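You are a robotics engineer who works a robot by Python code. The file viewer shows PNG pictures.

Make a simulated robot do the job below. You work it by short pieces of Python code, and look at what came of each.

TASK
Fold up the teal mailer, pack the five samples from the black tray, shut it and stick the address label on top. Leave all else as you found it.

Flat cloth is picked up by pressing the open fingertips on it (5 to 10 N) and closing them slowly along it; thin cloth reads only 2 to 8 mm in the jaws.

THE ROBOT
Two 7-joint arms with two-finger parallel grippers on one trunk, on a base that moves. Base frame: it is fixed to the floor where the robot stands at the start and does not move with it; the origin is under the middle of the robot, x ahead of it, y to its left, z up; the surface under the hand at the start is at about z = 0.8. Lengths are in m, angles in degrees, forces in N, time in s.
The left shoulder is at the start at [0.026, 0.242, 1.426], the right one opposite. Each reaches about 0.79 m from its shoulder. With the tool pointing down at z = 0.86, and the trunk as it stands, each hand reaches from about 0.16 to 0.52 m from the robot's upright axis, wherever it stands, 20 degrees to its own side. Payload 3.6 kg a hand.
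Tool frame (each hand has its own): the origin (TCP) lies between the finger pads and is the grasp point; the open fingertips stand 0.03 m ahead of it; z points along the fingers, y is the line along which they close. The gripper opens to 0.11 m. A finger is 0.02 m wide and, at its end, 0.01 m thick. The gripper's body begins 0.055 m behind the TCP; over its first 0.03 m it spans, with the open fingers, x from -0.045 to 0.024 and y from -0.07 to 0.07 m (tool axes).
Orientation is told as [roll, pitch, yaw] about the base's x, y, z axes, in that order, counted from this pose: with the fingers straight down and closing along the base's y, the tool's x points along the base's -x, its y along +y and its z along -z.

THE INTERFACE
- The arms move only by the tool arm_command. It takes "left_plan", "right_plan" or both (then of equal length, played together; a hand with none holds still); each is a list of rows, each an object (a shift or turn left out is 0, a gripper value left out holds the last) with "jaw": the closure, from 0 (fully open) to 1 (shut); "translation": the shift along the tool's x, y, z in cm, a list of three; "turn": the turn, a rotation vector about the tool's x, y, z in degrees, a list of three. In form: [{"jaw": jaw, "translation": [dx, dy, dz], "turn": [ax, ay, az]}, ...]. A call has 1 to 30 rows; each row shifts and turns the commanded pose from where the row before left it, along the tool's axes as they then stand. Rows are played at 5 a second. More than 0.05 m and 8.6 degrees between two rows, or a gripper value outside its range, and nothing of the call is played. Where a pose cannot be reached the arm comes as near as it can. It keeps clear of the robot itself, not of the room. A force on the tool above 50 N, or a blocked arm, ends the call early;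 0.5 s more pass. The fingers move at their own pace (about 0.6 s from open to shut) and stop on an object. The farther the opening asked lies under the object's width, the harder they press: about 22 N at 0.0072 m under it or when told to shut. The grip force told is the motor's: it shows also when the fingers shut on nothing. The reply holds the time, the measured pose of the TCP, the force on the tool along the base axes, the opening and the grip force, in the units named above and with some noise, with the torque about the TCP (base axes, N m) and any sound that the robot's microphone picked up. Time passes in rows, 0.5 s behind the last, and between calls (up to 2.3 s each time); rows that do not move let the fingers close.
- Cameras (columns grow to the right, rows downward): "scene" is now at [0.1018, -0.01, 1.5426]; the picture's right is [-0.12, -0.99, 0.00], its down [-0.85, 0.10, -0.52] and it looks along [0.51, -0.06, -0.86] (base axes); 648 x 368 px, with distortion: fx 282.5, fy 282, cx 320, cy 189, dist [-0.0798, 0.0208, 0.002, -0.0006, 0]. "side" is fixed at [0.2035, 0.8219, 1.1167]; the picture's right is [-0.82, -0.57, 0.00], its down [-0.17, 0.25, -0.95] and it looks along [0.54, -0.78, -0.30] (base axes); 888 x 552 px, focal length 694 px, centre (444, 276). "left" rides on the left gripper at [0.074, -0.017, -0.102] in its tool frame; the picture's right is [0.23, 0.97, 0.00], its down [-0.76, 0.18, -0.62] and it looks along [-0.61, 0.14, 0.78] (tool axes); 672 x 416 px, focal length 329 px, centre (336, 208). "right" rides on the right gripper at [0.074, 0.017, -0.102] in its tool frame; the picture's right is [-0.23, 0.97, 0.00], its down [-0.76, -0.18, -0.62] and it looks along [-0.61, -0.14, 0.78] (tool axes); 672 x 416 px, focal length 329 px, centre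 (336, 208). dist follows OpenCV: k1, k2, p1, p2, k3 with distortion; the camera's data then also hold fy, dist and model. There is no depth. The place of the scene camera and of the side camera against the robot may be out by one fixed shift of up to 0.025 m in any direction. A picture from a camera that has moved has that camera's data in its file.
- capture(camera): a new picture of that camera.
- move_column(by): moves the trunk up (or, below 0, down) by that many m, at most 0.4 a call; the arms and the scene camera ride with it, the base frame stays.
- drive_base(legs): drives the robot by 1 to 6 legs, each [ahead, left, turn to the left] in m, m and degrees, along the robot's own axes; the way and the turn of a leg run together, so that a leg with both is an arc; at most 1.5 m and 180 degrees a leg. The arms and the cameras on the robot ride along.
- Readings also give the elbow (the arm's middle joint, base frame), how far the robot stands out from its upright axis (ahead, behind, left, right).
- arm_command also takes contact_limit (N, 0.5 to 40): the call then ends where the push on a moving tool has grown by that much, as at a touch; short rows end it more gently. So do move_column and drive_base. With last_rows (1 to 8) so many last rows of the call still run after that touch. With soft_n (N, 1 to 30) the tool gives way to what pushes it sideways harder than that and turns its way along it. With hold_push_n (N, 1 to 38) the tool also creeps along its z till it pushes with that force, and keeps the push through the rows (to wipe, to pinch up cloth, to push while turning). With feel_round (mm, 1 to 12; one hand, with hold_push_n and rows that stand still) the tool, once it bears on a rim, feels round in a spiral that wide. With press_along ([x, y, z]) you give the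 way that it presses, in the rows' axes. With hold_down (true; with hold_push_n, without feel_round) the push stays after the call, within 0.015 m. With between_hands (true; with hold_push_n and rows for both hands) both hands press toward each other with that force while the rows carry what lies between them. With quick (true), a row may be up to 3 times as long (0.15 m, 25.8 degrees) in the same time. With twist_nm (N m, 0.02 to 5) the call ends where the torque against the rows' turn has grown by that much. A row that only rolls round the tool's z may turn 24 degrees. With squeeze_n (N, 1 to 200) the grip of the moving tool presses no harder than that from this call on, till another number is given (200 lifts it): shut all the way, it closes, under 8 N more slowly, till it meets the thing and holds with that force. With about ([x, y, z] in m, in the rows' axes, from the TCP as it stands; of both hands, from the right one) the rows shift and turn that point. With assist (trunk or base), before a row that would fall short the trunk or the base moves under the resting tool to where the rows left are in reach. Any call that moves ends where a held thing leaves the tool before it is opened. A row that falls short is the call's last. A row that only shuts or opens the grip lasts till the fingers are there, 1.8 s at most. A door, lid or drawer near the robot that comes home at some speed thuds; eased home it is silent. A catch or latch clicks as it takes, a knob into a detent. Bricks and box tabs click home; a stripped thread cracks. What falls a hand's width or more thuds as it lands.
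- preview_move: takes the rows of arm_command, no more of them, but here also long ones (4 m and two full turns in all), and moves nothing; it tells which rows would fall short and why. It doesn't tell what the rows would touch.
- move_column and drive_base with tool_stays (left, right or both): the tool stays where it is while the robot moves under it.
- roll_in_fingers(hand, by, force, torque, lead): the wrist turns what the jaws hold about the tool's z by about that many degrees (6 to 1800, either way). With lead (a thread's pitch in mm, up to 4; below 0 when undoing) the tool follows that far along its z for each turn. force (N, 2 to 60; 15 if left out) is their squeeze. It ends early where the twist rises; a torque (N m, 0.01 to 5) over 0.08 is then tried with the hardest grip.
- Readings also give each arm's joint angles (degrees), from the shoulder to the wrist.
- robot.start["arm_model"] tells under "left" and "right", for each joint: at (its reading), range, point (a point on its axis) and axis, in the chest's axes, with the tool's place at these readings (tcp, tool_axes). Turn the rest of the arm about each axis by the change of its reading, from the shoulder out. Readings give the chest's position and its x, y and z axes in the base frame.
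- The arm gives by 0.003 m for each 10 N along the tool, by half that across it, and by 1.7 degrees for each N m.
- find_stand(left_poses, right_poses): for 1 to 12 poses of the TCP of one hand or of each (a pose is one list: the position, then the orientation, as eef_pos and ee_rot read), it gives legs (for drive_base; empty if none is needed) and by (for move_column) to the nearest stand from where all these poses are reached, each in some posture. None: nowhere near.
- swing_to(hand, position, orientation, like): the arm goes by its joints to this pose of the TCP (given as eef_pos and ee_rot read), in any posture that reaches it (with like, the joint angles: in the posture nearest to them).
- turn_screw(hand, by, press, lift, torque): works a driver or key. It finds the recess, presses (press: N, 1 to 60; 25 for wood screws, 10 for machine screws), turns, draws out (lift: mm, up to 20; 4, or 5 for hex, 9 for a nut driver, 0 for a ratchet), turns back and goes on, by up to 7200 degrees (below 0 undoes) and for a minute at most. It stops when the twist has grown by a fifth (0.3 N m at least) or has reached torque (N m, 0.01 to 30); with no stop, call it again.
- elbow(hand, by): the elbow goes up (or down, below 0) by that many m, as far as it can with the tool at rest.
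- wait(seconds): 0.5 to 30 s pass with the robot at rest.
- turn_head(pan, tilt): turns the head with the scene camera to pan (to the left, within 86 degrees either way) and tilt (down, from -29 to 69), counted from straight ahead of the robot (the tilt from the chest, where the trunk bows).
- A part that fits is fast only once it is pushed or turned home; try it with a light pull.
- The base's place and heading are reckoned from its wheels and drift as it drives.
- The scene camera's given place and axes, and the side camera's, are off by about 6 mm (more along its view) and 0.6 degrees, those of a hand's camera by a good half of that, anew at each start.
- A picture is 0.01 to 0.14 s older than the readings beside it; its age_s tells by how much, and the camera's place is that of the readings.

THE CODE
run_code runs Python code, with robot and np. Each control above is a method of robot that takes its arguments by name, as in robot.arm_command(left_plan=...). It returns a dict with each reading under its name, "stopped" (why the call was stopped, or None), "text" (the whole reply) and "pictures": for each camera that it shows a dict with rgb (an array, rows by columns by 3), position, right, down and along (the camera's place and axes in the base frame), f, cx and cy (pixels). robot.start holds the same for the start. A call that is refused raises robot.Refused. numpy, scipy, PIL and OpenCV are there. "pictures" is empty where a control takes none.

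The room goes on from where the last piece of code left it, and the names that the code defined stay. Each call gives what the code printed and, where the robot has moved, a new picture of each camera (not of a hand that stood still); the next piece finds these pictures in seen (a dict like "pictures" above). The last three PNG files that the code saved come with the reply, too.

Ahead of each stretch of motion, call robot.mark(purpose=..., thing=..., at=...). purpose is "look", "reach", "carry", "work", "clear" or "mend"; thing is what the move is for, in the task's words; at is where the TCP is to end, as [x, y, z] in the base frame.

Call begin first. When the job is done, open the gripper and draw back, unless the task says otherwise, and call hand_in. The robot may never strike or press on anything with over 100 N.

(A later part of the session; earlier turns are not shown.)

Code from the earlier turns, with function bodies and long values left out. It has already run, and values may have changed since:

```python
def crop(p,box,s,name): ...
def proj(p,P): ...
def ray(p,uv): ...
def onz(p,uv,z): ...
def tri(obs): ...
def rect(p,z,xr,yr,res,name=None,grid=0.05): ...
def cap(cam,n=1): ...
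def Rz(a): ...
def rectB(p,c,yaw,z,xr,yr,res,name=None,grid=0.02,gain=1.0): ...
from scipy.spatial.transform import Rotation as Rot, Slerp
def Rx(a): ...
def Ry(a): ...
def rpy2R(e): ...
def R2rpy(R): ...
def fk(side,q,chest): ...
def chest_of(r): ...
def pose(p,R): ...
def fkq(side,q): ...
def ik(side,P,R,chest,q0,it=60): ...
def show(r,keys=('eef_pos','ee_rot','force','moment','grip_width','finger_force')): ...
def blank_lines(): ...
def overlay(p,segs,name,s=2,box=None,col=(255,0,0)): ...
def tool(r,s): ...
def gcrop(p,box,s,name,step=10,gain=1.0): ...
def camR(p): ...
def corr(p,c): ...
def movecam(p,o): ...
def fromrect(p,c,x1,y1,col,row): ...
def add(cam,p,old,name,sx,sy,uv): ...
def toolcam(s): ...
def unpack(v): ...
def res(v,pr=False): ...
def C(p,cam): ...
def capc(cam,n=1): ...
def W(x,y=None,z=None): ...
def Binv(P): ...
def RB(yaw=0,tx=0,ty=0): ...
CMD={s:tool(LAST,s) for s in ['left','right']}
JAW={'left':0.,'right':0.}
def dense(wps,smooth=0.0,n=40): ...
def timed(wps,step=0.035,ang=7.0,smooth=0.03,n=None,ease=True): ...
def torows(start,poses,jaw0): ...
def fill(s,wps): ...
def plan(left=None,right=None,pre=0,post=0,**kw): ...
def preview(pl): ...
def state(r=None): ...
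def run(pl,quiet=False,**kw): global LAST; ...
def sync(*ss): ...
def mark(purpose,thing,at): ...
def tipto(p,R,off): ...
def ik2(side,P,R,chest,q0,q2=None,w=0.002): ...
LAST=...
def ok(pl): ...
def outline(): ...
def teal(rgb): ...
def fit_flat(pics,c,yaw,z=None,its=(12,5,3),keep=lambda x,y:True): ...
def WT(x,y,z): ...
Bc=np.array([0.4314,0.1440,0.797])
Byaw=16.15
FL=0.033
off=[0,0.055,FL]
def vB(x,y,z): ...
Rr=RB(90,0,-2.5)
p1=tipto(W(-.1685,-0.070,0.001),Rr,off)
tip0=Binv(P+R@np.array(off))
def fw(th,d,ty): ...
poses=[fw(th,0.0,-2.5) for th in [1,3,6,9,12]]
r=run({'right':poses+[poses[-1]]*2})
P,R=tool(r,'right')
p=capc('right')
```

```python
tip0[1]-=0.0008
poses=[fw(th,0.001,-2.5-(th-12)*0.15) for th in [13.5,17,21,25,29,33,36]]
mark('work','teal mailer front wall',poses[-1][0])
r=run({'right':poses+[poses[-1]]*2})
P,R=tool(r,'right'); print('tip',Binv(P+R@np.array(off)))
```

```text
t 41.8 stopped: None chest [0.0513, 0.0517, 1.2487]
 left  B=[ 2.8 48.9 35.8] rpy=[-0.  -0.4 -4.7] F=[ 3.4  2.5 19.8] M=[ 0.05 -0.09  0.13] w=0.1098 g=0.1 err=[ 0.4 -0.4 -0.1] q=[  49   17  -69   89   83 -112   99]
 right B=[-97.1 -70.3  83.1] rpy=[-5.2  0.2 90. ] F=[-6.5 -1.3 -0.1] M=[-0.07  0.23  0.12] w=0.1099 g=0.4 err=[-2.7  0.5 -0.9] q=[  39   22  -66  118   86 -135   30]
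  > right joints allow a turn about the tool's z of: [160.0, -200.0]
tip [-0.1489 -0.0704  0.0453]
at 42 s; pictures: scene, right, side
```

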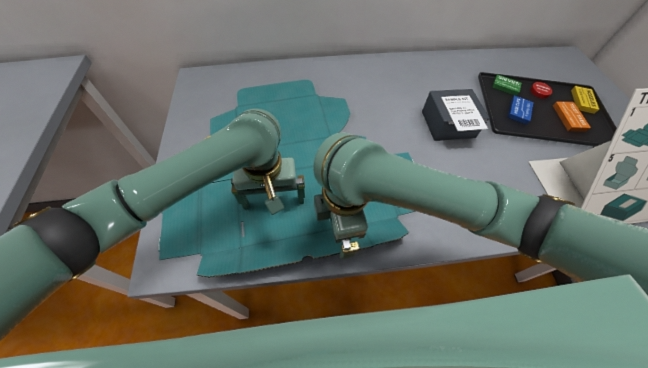

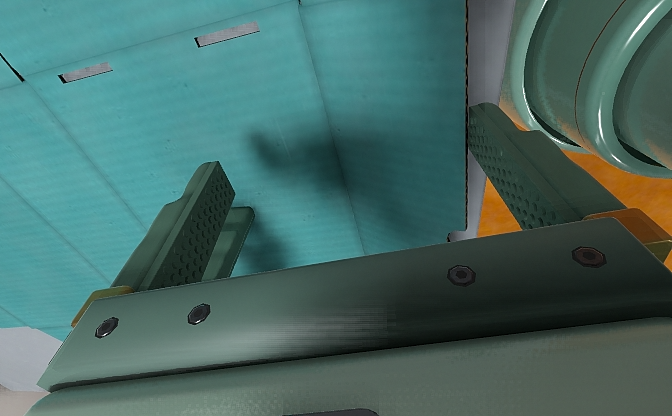

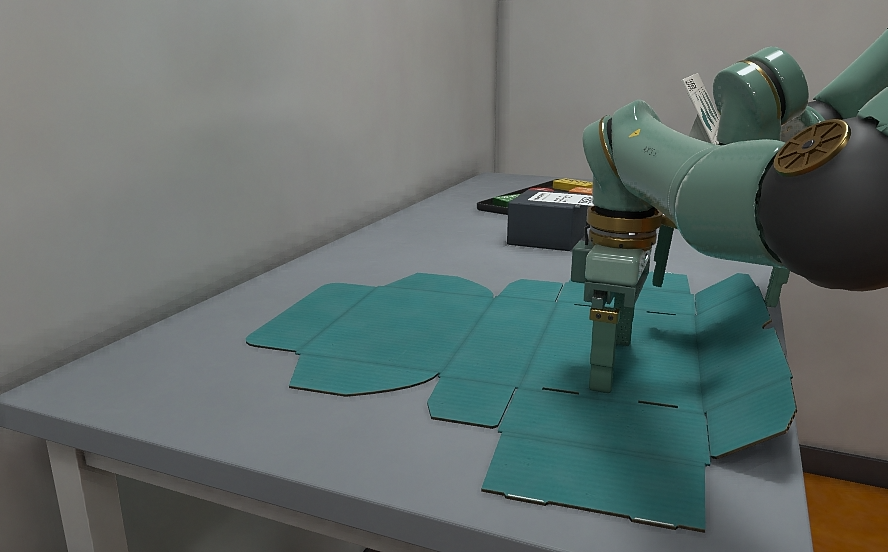

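```python
def fwp(th,rho,y,ty,tx=0,x0=-0.0825):
    t=np.radians(th); R=RB(90,tx,ty)
    return (tipto(W(x0-rho*np.cos(t),y,0.0005+rho*np.sin(t)),R,off),R,0.)
print(Binv(CMD['right'][0]+CMD['right'][1]@np.array(off)),Binv(fwp(36,0.0775,-0.0708,-6.1)[0]-CMD['right'][0]+Bc))
w=[fwp(45,0.0775,-0.071,-10),fwp(55,0.077,-0.071,-13,1),fwp(65,0.073,-0.072,-15,3),fwp(78,0.068,-0.075,-15,6),fwp(90,0.067,-0.079,-13,9),fwp(102,0.067,-0.082,-10,11),fwp(113,0.067,-0.084,-8,12),fwp(122,0.067,-0.085,-6,12)]
pl=plan(right=w,step=0.008,smooth=0.004,post=2)
if ok(pl):
    mark('work','teal mailer front wall',w[-1][0]); r=run(pl)
    P,R=tool(r,'right'); print('tip',Binv(P+R@np.array(off)))
```

```text
[-0.1456 -0.0708  0.0454] [ 0.0004 -0.      0.0007]
19 rows: every row is in reach
t 45.7 stopped: None chest [0.0512, 0.0518, 1.2479]
 left  B=[ 2.1 49.3 36. ] rpy=[ 0.  -0.3 -4.7] F=[ 2.9  2.  20.4] M=[ 0.07 -0.06  0.1 ] w=0.1098 g=0.0 err=[-0.3 -0.1  0.1] q=[  49   17  -69   89   83 -112   99]
 right B=[  3.9 -90.2  94. ] rpy=[ -5.6 -11.8  91. ] F=[-3.2  0.9  2.5] M=[ 0.03  0.19 -0.05] w=0.1099 g=0.1 err=[-0.5  1.6 -1.2] q=[  42   23  -53  102   84 -114   -1]
  > right joints allow a turn about the tool's z of: [180.0, -170.0]
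tip [-0.0478 -0.0834  0.0566]
at 46 s; pictures: scene, right, side
```

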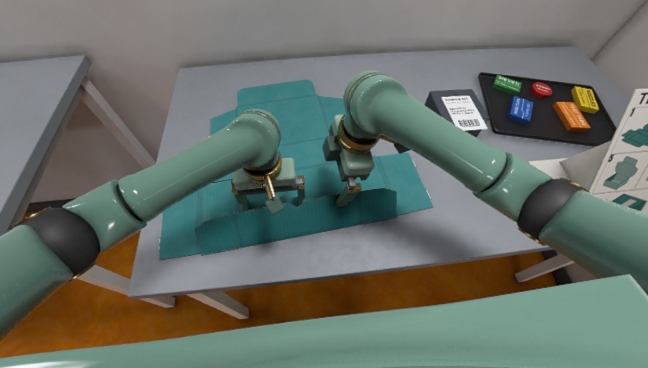

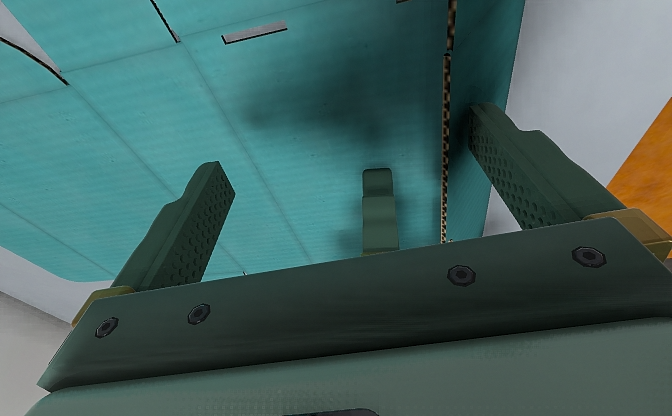

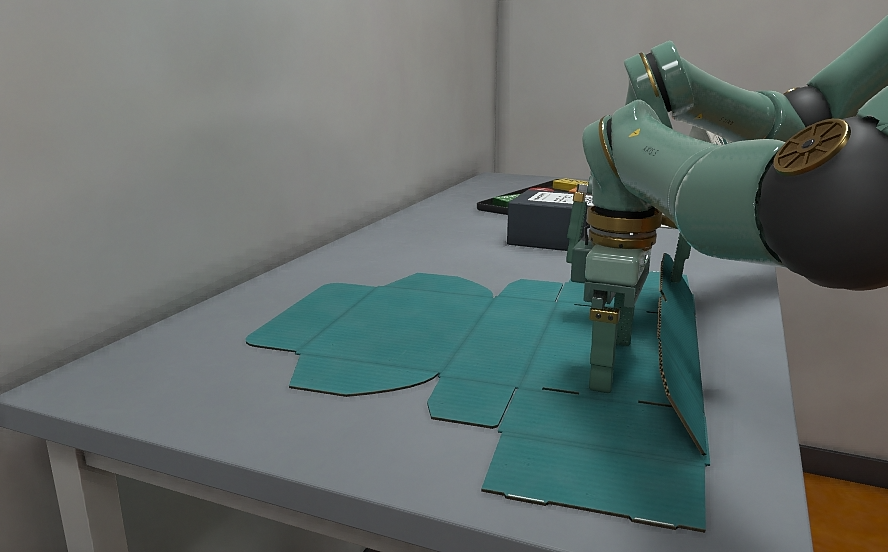

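```python
w=[fwp(110,0.067,-0.085,-6,12),fwp(95,0.067,-0.085,-6,12),fwp(80,0.067,-0.085,-6,12)]
mark('clear','teal mailer front wall',w[-1][0]); r=run(plan(right=w,step=0.012,smooth=0.004,post=2))
# articulated model of the mailer; angles in degrees, positive = folded inward
HZ=0.0016
def T(R=np.eye(3),t=(0,0,0)):
    M=np.eye(4); M[:3,:3]=R; M[:3,3]=t; return M
def hinge(p,axis,a):
    R=Rot.from_rotvec(np.array(axis,float)*np.radians(a)).as_matrix(); p=np.array(p,float); return T(R,p-R@p)
def mailer(A):
    g=lambda k:A.get(k,0.); z=HZ; out={}
    out['floor']=(np.eye(4),[(-.0845,-.1275),(.0845,-.1275),(.0845,.1275),(-.0845,.1275)])
    Tf=hinge((-.0845,0,z),(0,1,0),g('f')); Tb=hinge((.0845,0,z),(0,-1,0),g('b'))
    out['f']=(Tf,[(-.0845,-.1255),(-.1653,-.1255),(-.1653,.1255),(-.0845,.1255)])
    out['b']=(Tb,[(.0845,-.1255),(.166,-.1255),(.166,.1255),(.0845,.1255)])
    Tl=Tb@hinge((.166,0,z),(0,-1,0),g('lid')); out['lid']=(Tl,[(.166,-.1185),(.3313,-.1185),(.3313,.1185),(.166,.1185)])
    out['tuck']=(Tl@hinge((.3313,0,z),(0,-1,0),g('tuck')),[(.3313,-.1124),(.392,-.1124),(.407,-.097),(.407,.097),(.392,.1124),(.3313,.1124)])
    for s,n in [(1,'L'),(-1,'R')]:
        for t,Tw,k in [(-1,Tf,'ef'),(1,Tb,'eb')]:
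            out[k+n]=(Tw@hinge((0,s*.1255,z),(s,0,0),g(k+n)),[(t*.087,s*.1255),(t*.1638,s*.1255),(t*.1593,s*.1806),(t*.1471,s*.2049),(t*.087,s*.2049)])
        To=hinge((0,s*.1275,z),(s,0,0),g('o'+n)); out['o'+n]=(To,[(-.0855,s*.1275),(-.0855,s*.210),(.0855,s*.210),(.0855,s*.1275)])
        Ts=To@hinge((0,s*.210,z),(s,0,0),g('i'+n)/2); Ti=Ts@hinge((0,s*.216,z),(s,0,0),g('i'+n)/2)
        out['i'+n]=(Ti,[(-.0815,s*.216),(-.0785,s*.2951),(.0785,s*.2951),(.0815,s*.216)])
        out['d'+n]=(Tl@hinge((0,s*.1185,z),(s,0,0),g('d'+n)),[(.168,s*.1185),(.179,s*.150),(.203,s*.172),(.2374,s*.1894),(.2989,s*.1894),(.324,s*.1185)])
    return {k:np.array([(M@np.array([x,y,z,1]))[:3] for x,y in pts]) for k,(M,pts) in out.items()}
def msegs(A,keys=None):
    return [(W(p[i]),W(p[(i+1)%len(p)])) for k,p in mailer(A).items() if keys is None or k in keys for i in range(len(p))]
A5={k:capc(k,2) for k in ['scene','side','right']}
for k in ['scene','side']: v=fit_flat([A5[k]],Bc,Byaw,z=0.7996,its=(4,3),keep=lambda x,y:x>-0.083); print('   ',Binv([v[0],v[1],0.8]))
ANG={'f':90}
overlay(A5['side'],msegs(ANG),'a.png',s=3,box=(460,230,820,540)); overlay(A5['right'],msegs(ANG),'b.png')
```

```text
t 47.4 stopped: None chest [0.0515, 0.0518, 1.2479]
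 left  B=[ 2.1 49.3 36. ] rpy=[ 0.  -0.3 -4.7] F=[ 2.3  1.5 21.8] M=[ 0.09 -0.07  0.17] w=0.1098 g=0.1 err=[-0.3 -0.1  0.1] q=[  49   17  -69   89   83 -112   99]
 right B=[-44.1 -90.4 103.3] rpy=[ -6.  -11.7  91.3] F=[-1.5 -0.3 -1. ] M=[ 0.01  0.01 -0.01] w=0.1099 g=0.0 err=[-1.3  1.5 -1. ] q=[  40   27  -56  114   85 -116    8]
  > right joints allow a turn about the tool's z of: [160.0, -180.0]
fit [ 0.434   0.1442 16.7591] n 42 rms 0.57
    [ 0.0025 -0.0006  0.003 ]
fit [ 0.4338  0.1447 16.7268] n 58 rms 0.56
    [0.0025 0.     0.003 ]
at 47 s; pictures: scene, right, side, a.png, b.png
```

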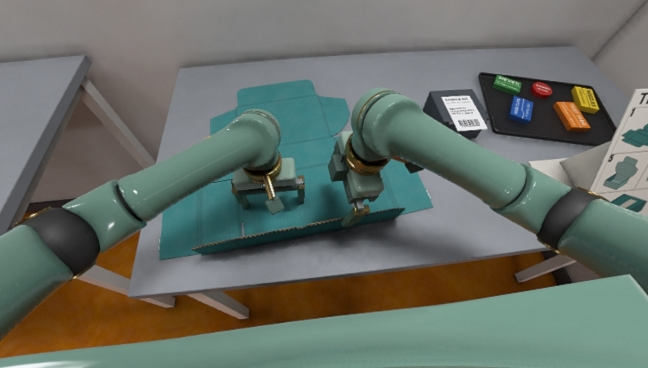

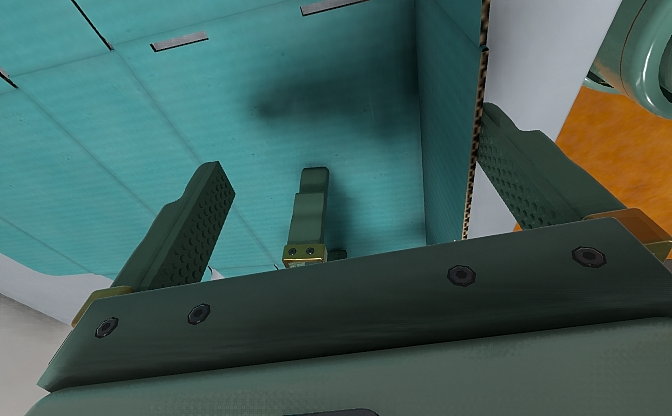

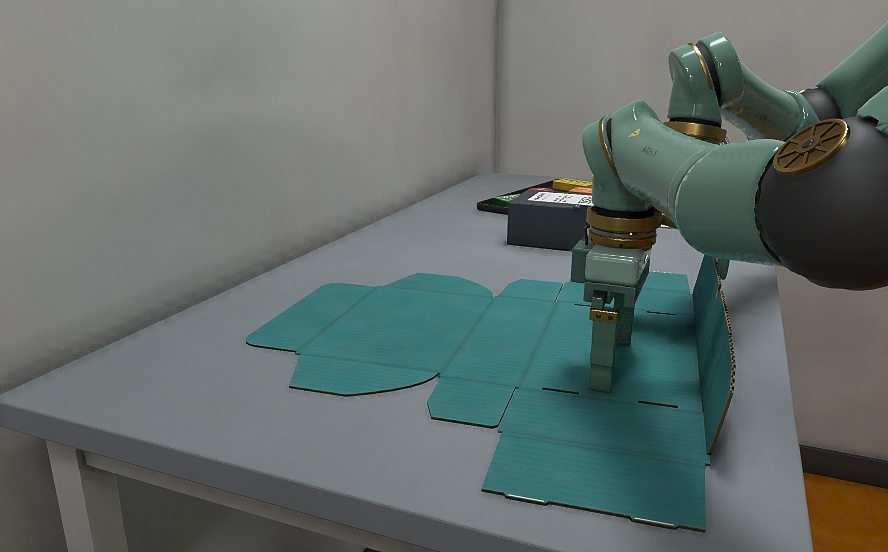

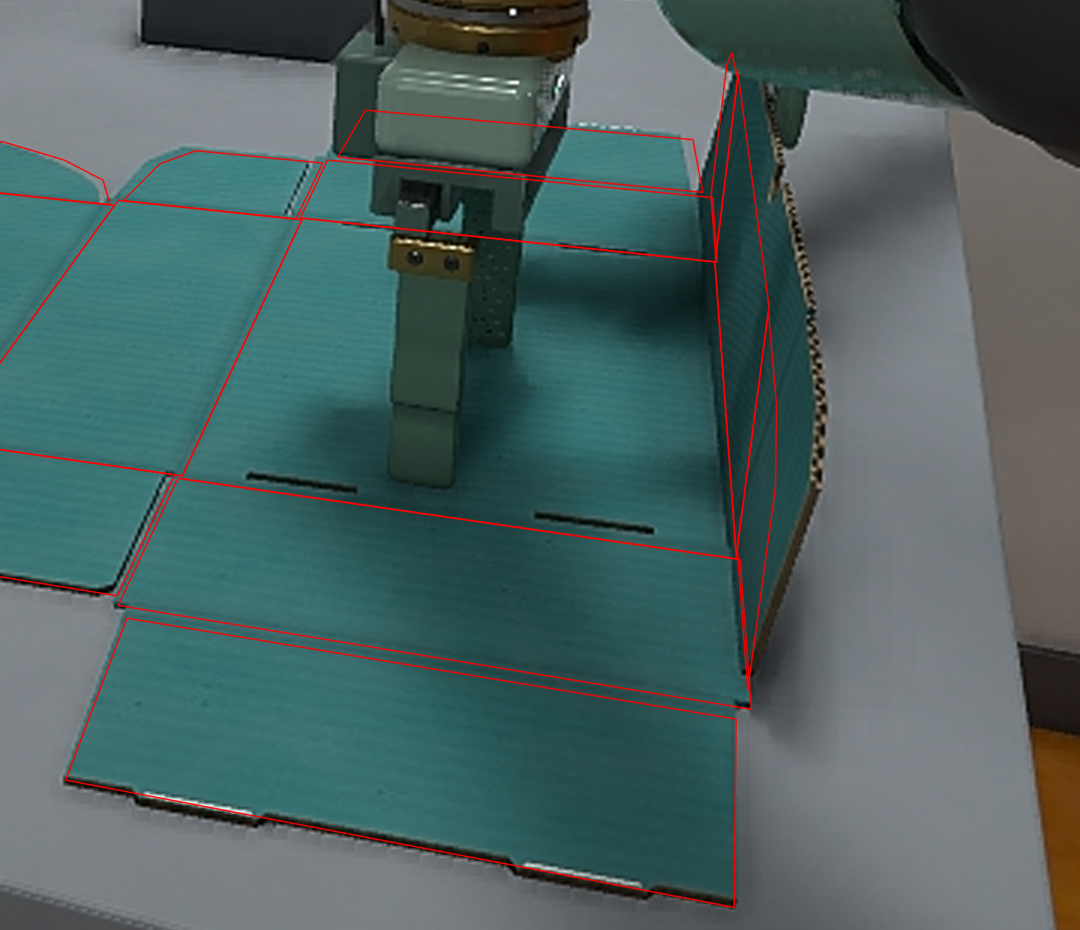

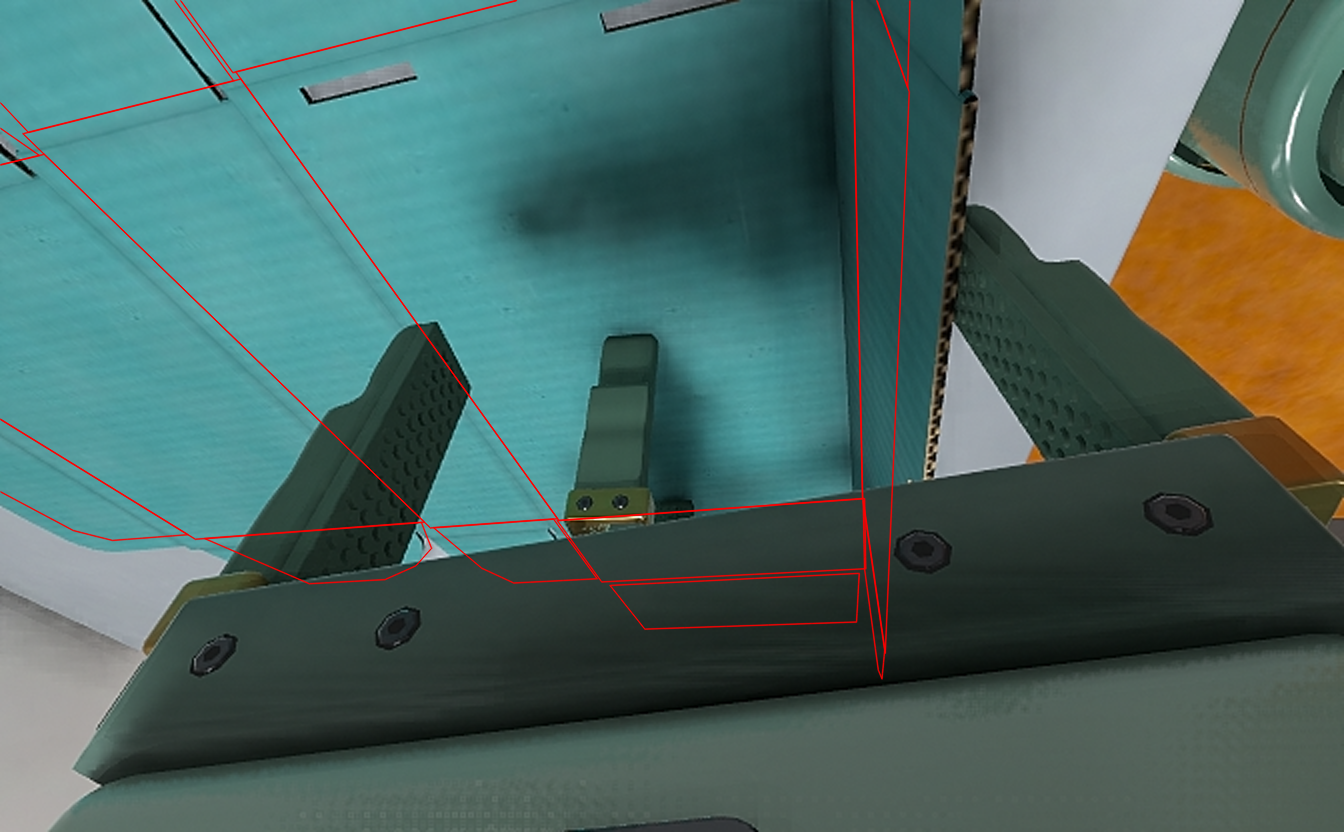

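```python
Bc=np.array([0.4339,0.1445,0.797]); Byaw=16.74
def fwp(th,rho,y,ty,tx=0,x0=-0.0845):
    t=np.radians(th); R=RB(90,tx,ty)
    return (tipto(W(x0-rho*np.cos(t),y,0.0005+rho*np.sin(t)),R,off),R,0.)
w=[fwp(65,0.067,-0.084,-6,12),fwp(48,0.066,-0.084,-6,12)]
mark('look','teal mailer front wall',w[-1][0]); r=run(plan(right=w,step=0.012,smooth=0.004,post=3))
A5={k:capc(k,2) for k in ['side','right']}
sg=sum([msegs({'f':a},['efL','f']) for a in [50,60,70]],[])
overlay(A5['side'],sg,'a.png',s=4,box=(640,230,860,500))
```

```text
t 49.1 stopped: None chest [0.0516, 0.0517, 1.2476]
 left  B=[ 0.1 49.5 36.1] rpy=[ 0.  -0.2 -5.3] F=[ 2.3  0.6 18.3] M=[ 0.11 -0.03  0.18] w=0.1098 g=0.1 err=[-0.3 -0.1  0.2] q=[  49   17  -69   89   83 -112   99]
 right B=[-77.7 -91.2  87.6] rpy=[ -6.  -11.7  91.2] F=[-1.1  0.3 -0.2] M=[-0.01 -0.01  0.  ] w=0.1099 g=0.1 err=[-0.3 -0.3  0.2] q=[  35   29  -56  118   81 -115    8]
  > right joints allow a turn about the tool's z of: [170.0, -180.0]
at 49 s; pictures: scene, right, side, a.png
```

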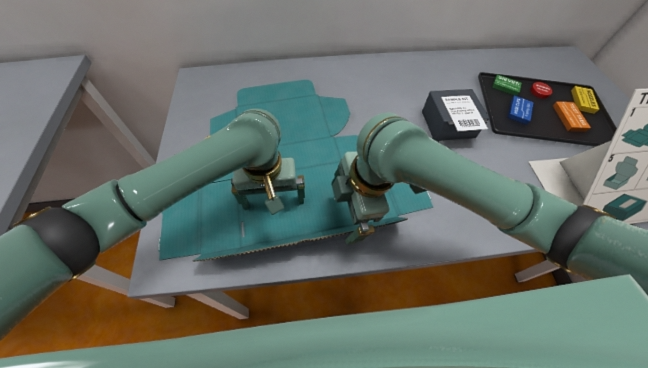

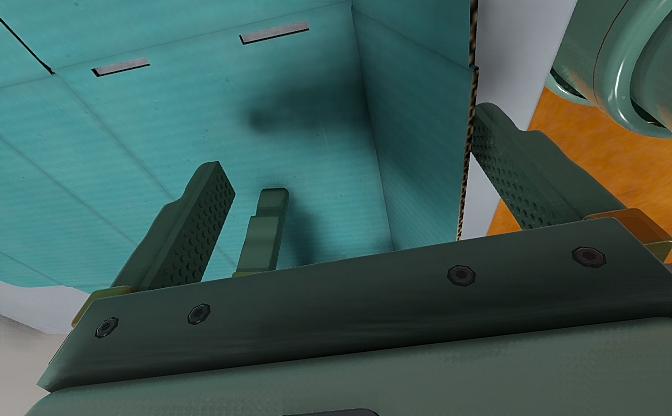

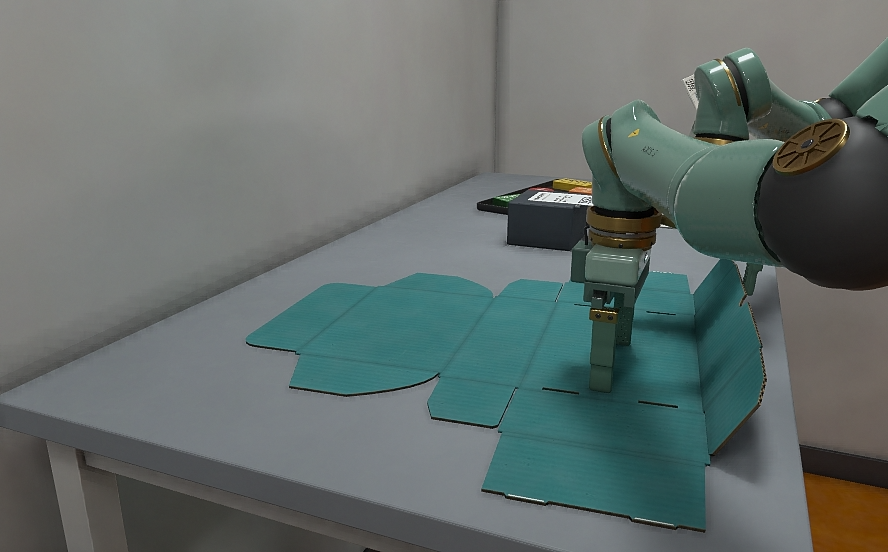

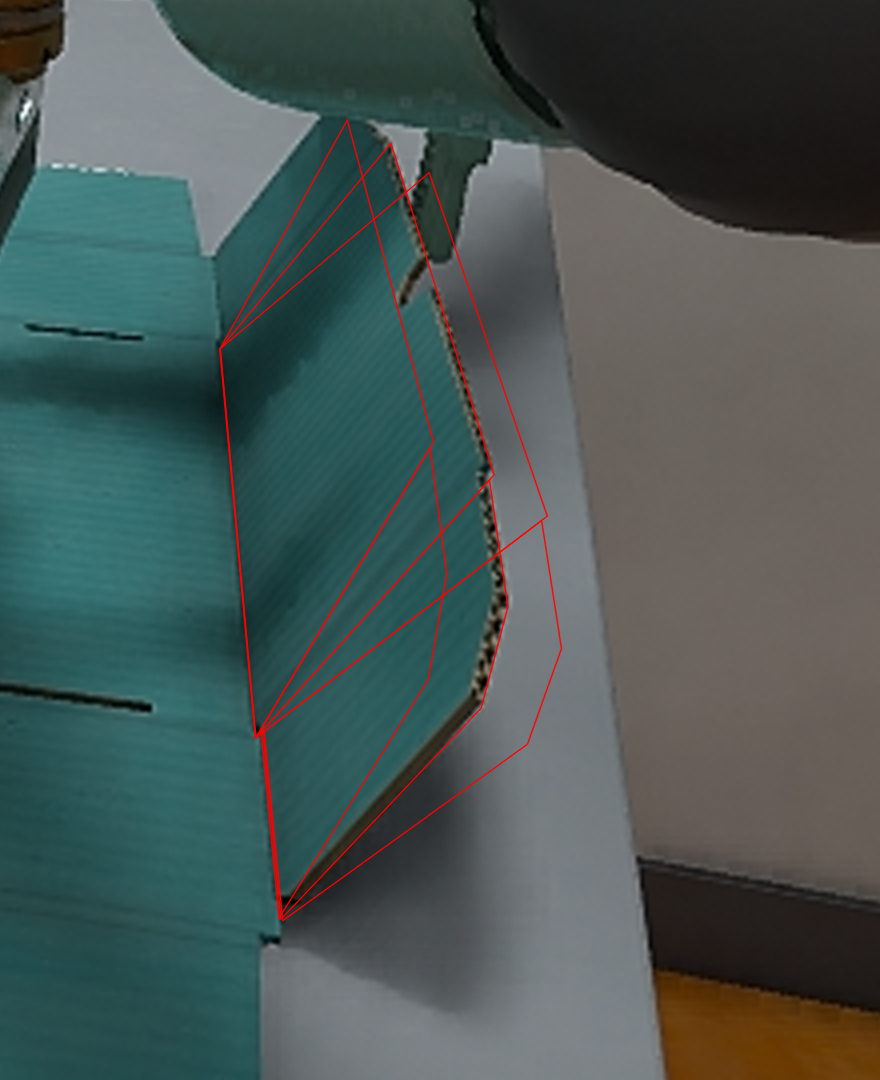

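```python
P,R=CMD['left']
mark('reach','teal mailer',W(0.03,0.052,0.036))
run(plan(left=[(P+[0,0,0.009],None),(W(0.03,0.052,0.044),RB()),(W(0.03,0.052,0.0365),RB())],step=0.02,smooth=0.008),quiet=True)
mark('work','teal mailer',W(0.03,0.052,0.036))
run(plan(left=[(None,None)],pre=4),hold_push_n=18,hold_down=True)
def fwq(th,rho,y,ty,tx):
    t=np.radians(th); R=RB(90,tx,ty)
    p=np.array([-0.0845-rho*np.cos(t)-0.003*np.sin(t),y,0.0035+rho*np.sin(t)-0.003*np.cos(t)])
    return (tipto(W(p),R,[0.01*np.clip((th-120)/45,0,1),0.055,FL]),R,0.)
w=[fwq(65,0.064,-0.084,-7,12),fwq(80,0.064,-0.084,-7,12)]+[fwq(a,0.064,-0.084,-6+3*(a-95)/80,12-2*(a-95)/80) for a in [95,110,125,140,155,167,175]]
pl=plan(right=w,step=0.012,smooth=0.004,post=2)
if ok(pl):
    mark('work','teal mailer front wall',w[-1][0]); r=run(pl)
    P,R=tool(r,'right'); print('tip',Binv(P+R@np.array([0.01,0.055,FL])))
```

```text
t 51.4 stopped: None chest [0.05, 0.0517, 1.2482]
 left  B=[27.6 51.8 35.8] rpy=[ 0.   0.3 -0.2] F=[-5.3  1.1 18.2] M=[0.09 0.1  0.01] w=0.1098 g=0.1 err=[-2.4 -0.2 -0.7] q=[  51   16  -67   83   83 -111   98]
 right B=[-77.7 -90.6  87.6] rpy=[ -6.1 -11.7  91.2] F=[-0.5  0.2  0.4] M=[0.04 0.01 0.01] w=0.1099 g=0.0 err=[-0.3  0.3  0.2] q=[  35   29  -56  118   81 -115    8]
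  > left joints allow a turn about the tool's z of: [270.0, -90.0]
16 rows: every row is in reach
t 55.0 stopped: None chest [0.0504, 0.0511, 1.2479]
 left  B=[28.2 52.2 35.8] rpy=[0.  0.  0.1] F=[-1.7  1.2 18.9] M=[0.1  0.09 0.1 ] w=0.1096 g=0.1 err=[0.6 0.3 0. ] q=[  51   16  -67   83   83 -111   99]
 right B=[ 33.5 -84.3  56.2] rpy=[-0.8 -9.3 90.9] F=[ 0.  -5.5 18.7] M=[-0.3   1.09  0.37] w=0.1099 g=0.1 err=[ 1.4 -4.4  7.1] q=[  46   16  -54   84   83 -111  -10]
  > right joints allow a turn about the tool's z of: [200.0, -160.0]
tip [-0.0209 -0.0896  0.0213]
at 55 s; pictures: scene, right, left, side
```

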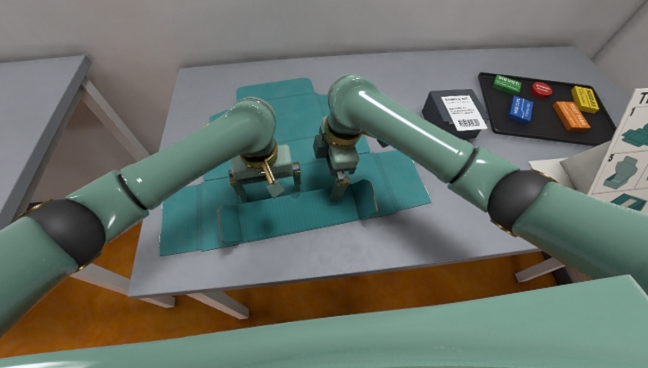

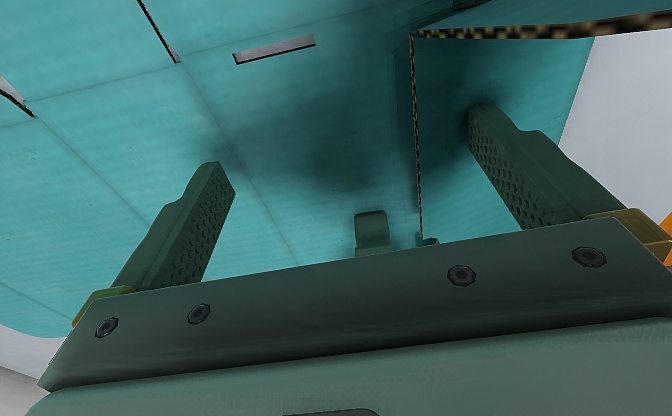

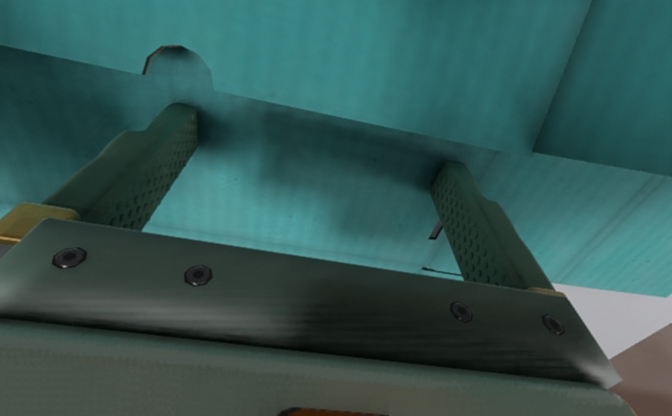

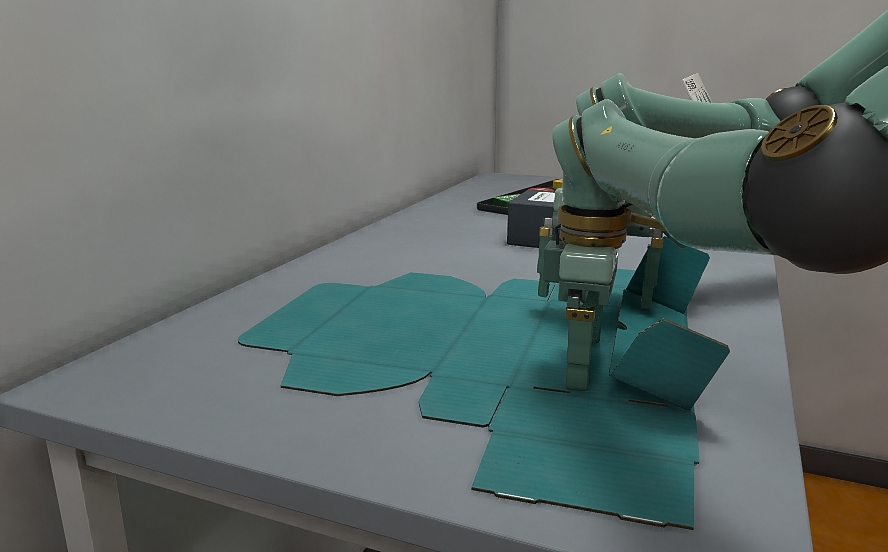

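```python
A6={k:capc(k,2) for k in ['scene','side']}
for k in ['scene','side']: v=fit_flat([A6[k]],Bc,Byaw,z=0.7996,its=(10,4,3),keep=lambda x,y:x>-0.083); print('   ',Binv([v[0],v[1],0.8]))
crop(A6['side'],(560,230,760,450),5,'a.png')
w=[fwq(a,0.066,-0.084,-4,10) for a in [160,140,120,100,80,68]]
mark('clear','teal mailer front wall',w[-1][0]); r=run(plan(right=w,step=0.016,smooth=0.004,post=2))
```

```text
fit [ 0.4428  0.1468 17.0778] n 42 rms 0.43
    [ 0.0092 -0.0004  0.003 ]
fit [ 0.4433  0.1472 17.1724] n 52 rms 0.55
    [ 0.0098 -0.0001  0.003 ]
t 58.1 stopped: None chest [0.0516, 0.0509, 1.2481]
 left  B=[29.3 51.7 36.2] rpy=[0.  0.1 0.1] F=[-2.5  1.1 16.6] M=[0.09 0.11 0.12] w=0.1096 g=0.0 err=[ 1.7 -0.1  0.4] q=[  51   16  -67   83   83 -111   99]
 right B=[-59.1 -89.8  99.3] rpy=[-4.2 -9.9 90.6] F=[-0.2  0.1  0.1] M=[-0.01 -0.01  0.02] w=0.1099 g=0.1 err=[ 0.3 -0.1 -0.5] q=[  40   27  -57  115   87 -119   11]
  > right joints allow a turn about the tool's z of: [160.0, -180.0]
at 58 s; pictures: scene, right, side, a.png
```

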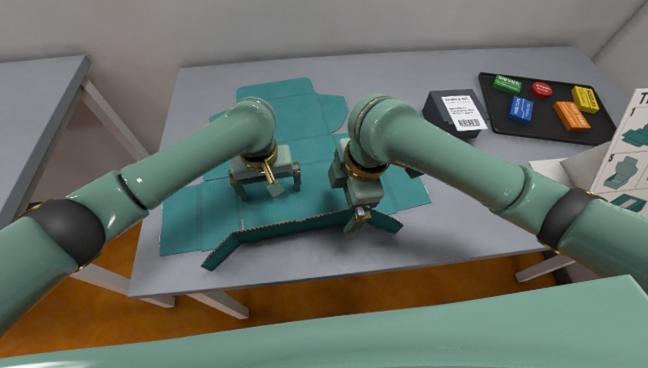

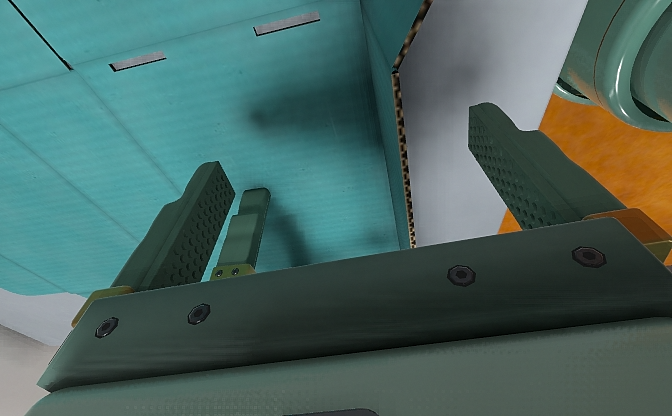

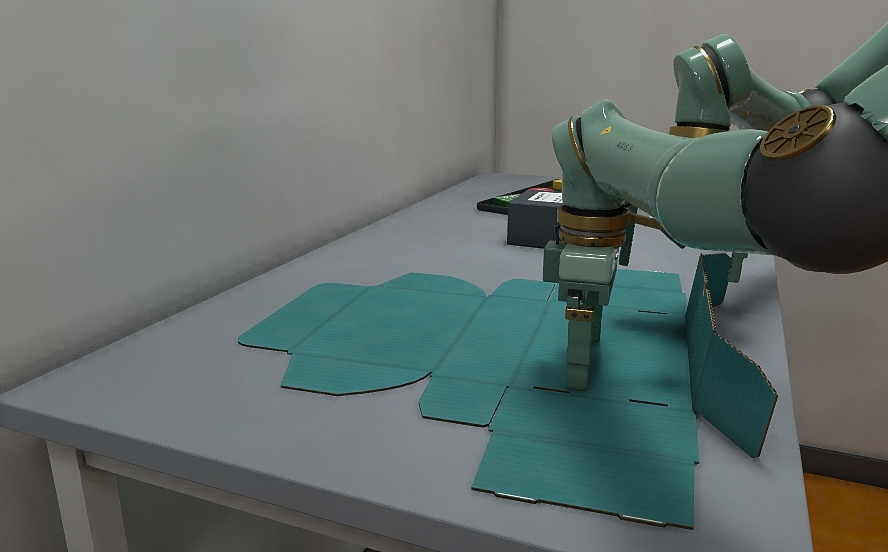

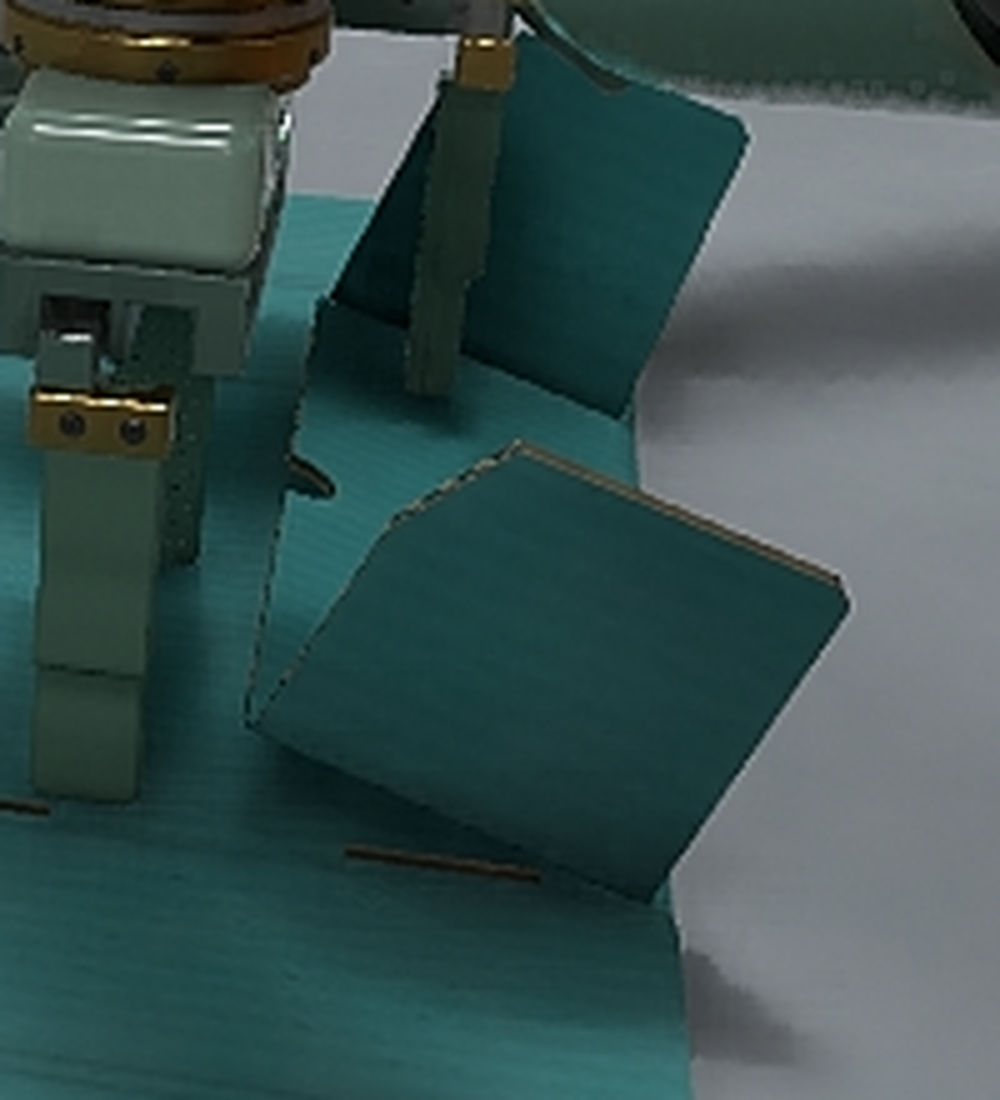

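```python
A7={k:capc(k,2) for k in ['scene','side','right']}
vs=[fit_flat([A7[k]],W(0.0095,0,0),17.1,z=0.7996,its=(4,3),keep=lambda x,y:x>-0.083) for k in ['scene','side']]
v=np.mean(vs,0); Bc=np.array([v[0],v[1],0.797]); Byaw=v[2]
ANG={'f':85,'efL':-38,'efR':-38}
overlay(A7['side'],msegs(ANG),'a.png',s=4,box=(600,230,860,500)); overlay(A7['scene'],msegs(ANG),'b.png',s=4,box=(150,60,450,290)); overlay(A7['right'],msegs(ANG),'c.png')
```

```text
fit [ 0.443   0.1468 17.1197] n 38 rms 0.26
fit [ 0.4428  0.1472 17.0514] n 60 rms 0.54
at 58 s; pictures: a.png, b.png, c.png
```

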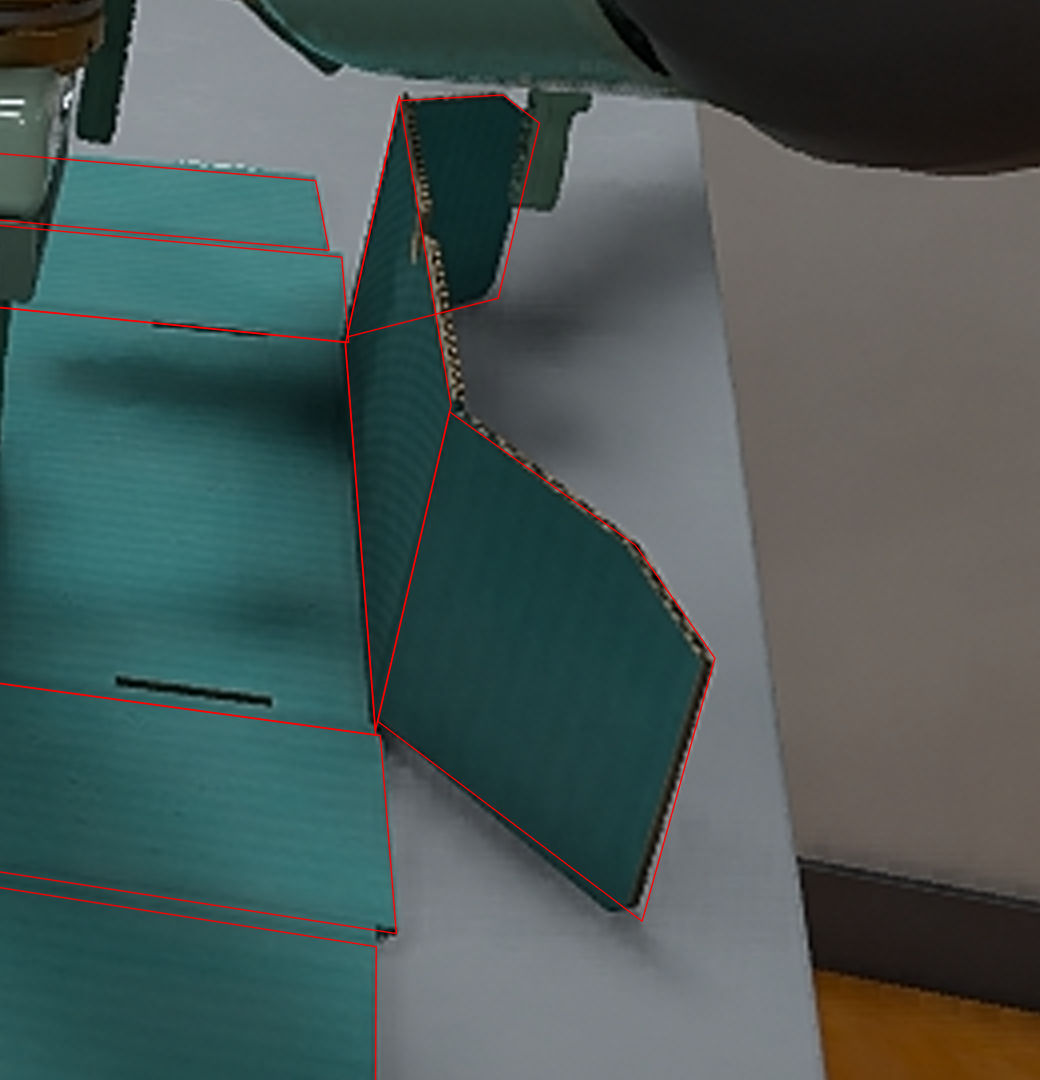

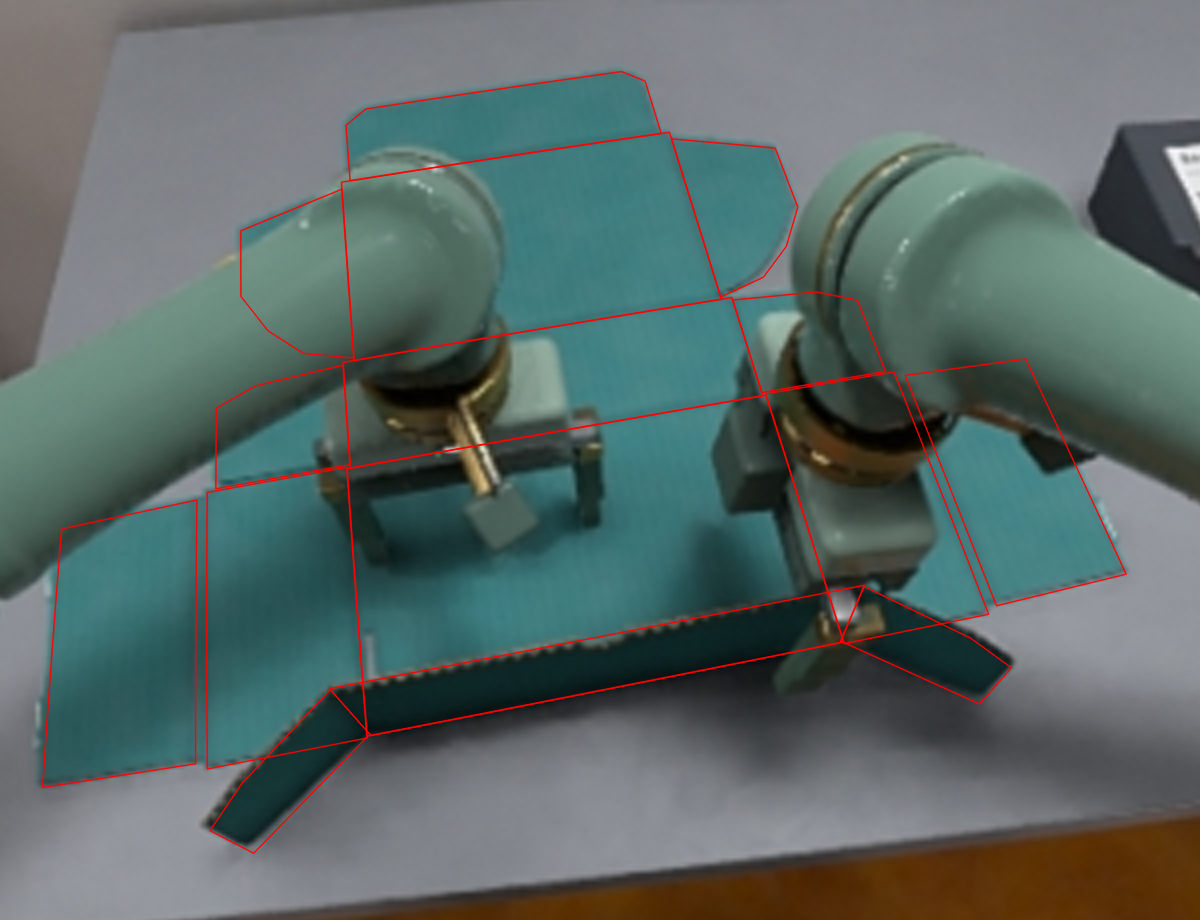

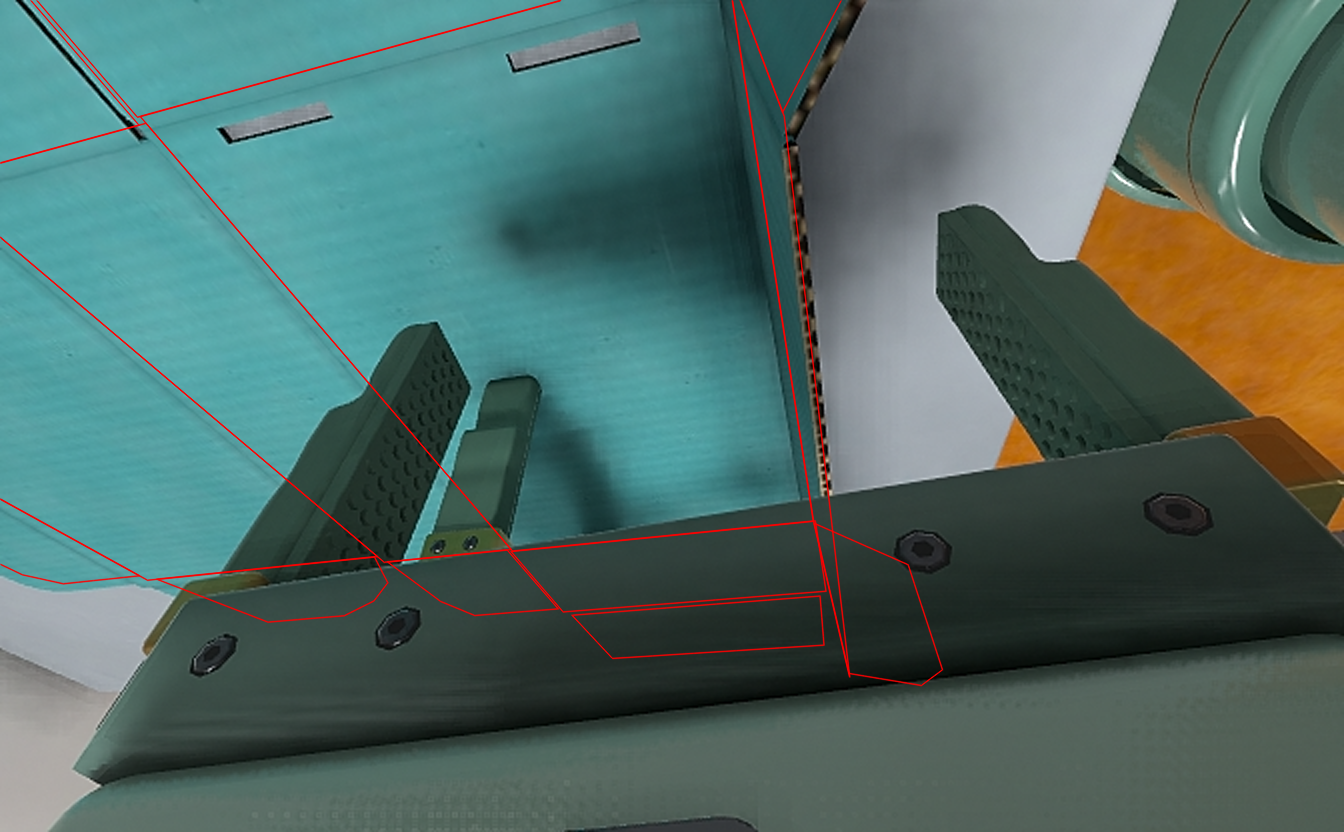

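```python
def boxsegs(P,R,lo,hi):
    import itertools
    c={k:P+R@np.array([(lo,hi)[k[i]][i] for i in range(3)]) for k in itertools.product([0,1],repeat=3)}
    return [(c[a],c[b_]) for a in c for b_ in c if a<b_ and sum(abs(i-j) for i,j in zip(a,b_))==1]
def handsegs(P,R,w,L=0.03,body=True):
    sg=boxsegs(P,R,(-.01,w/2,-.055),(.01,w/2+.01,L))+boxsegs(P,R,(-.01,-w/2-.01,-.055),(.01,-w/2,L))
    if body: sg+=boxsegs(P,R,(-.024,-.06,-.085),(.024,.06,-.055))
    return sg
def hs(r=None,**k):
    r=r or LAST; return sum([handsegs(*tool(r,s),r[s+'_grip_width'],**k) for s in ['left','right']],[])
overlay(A7['side'],hs(),'a.png',s=5,box=(530,200,770,410)); overlay(A7['scene'],hs(),'b.png',s=6,box=(210,130,410,250)); overlay(A7['right'],hs(),'c.png')
```

```text
at 58 s; pictures: a.png, b.png, c.png
```

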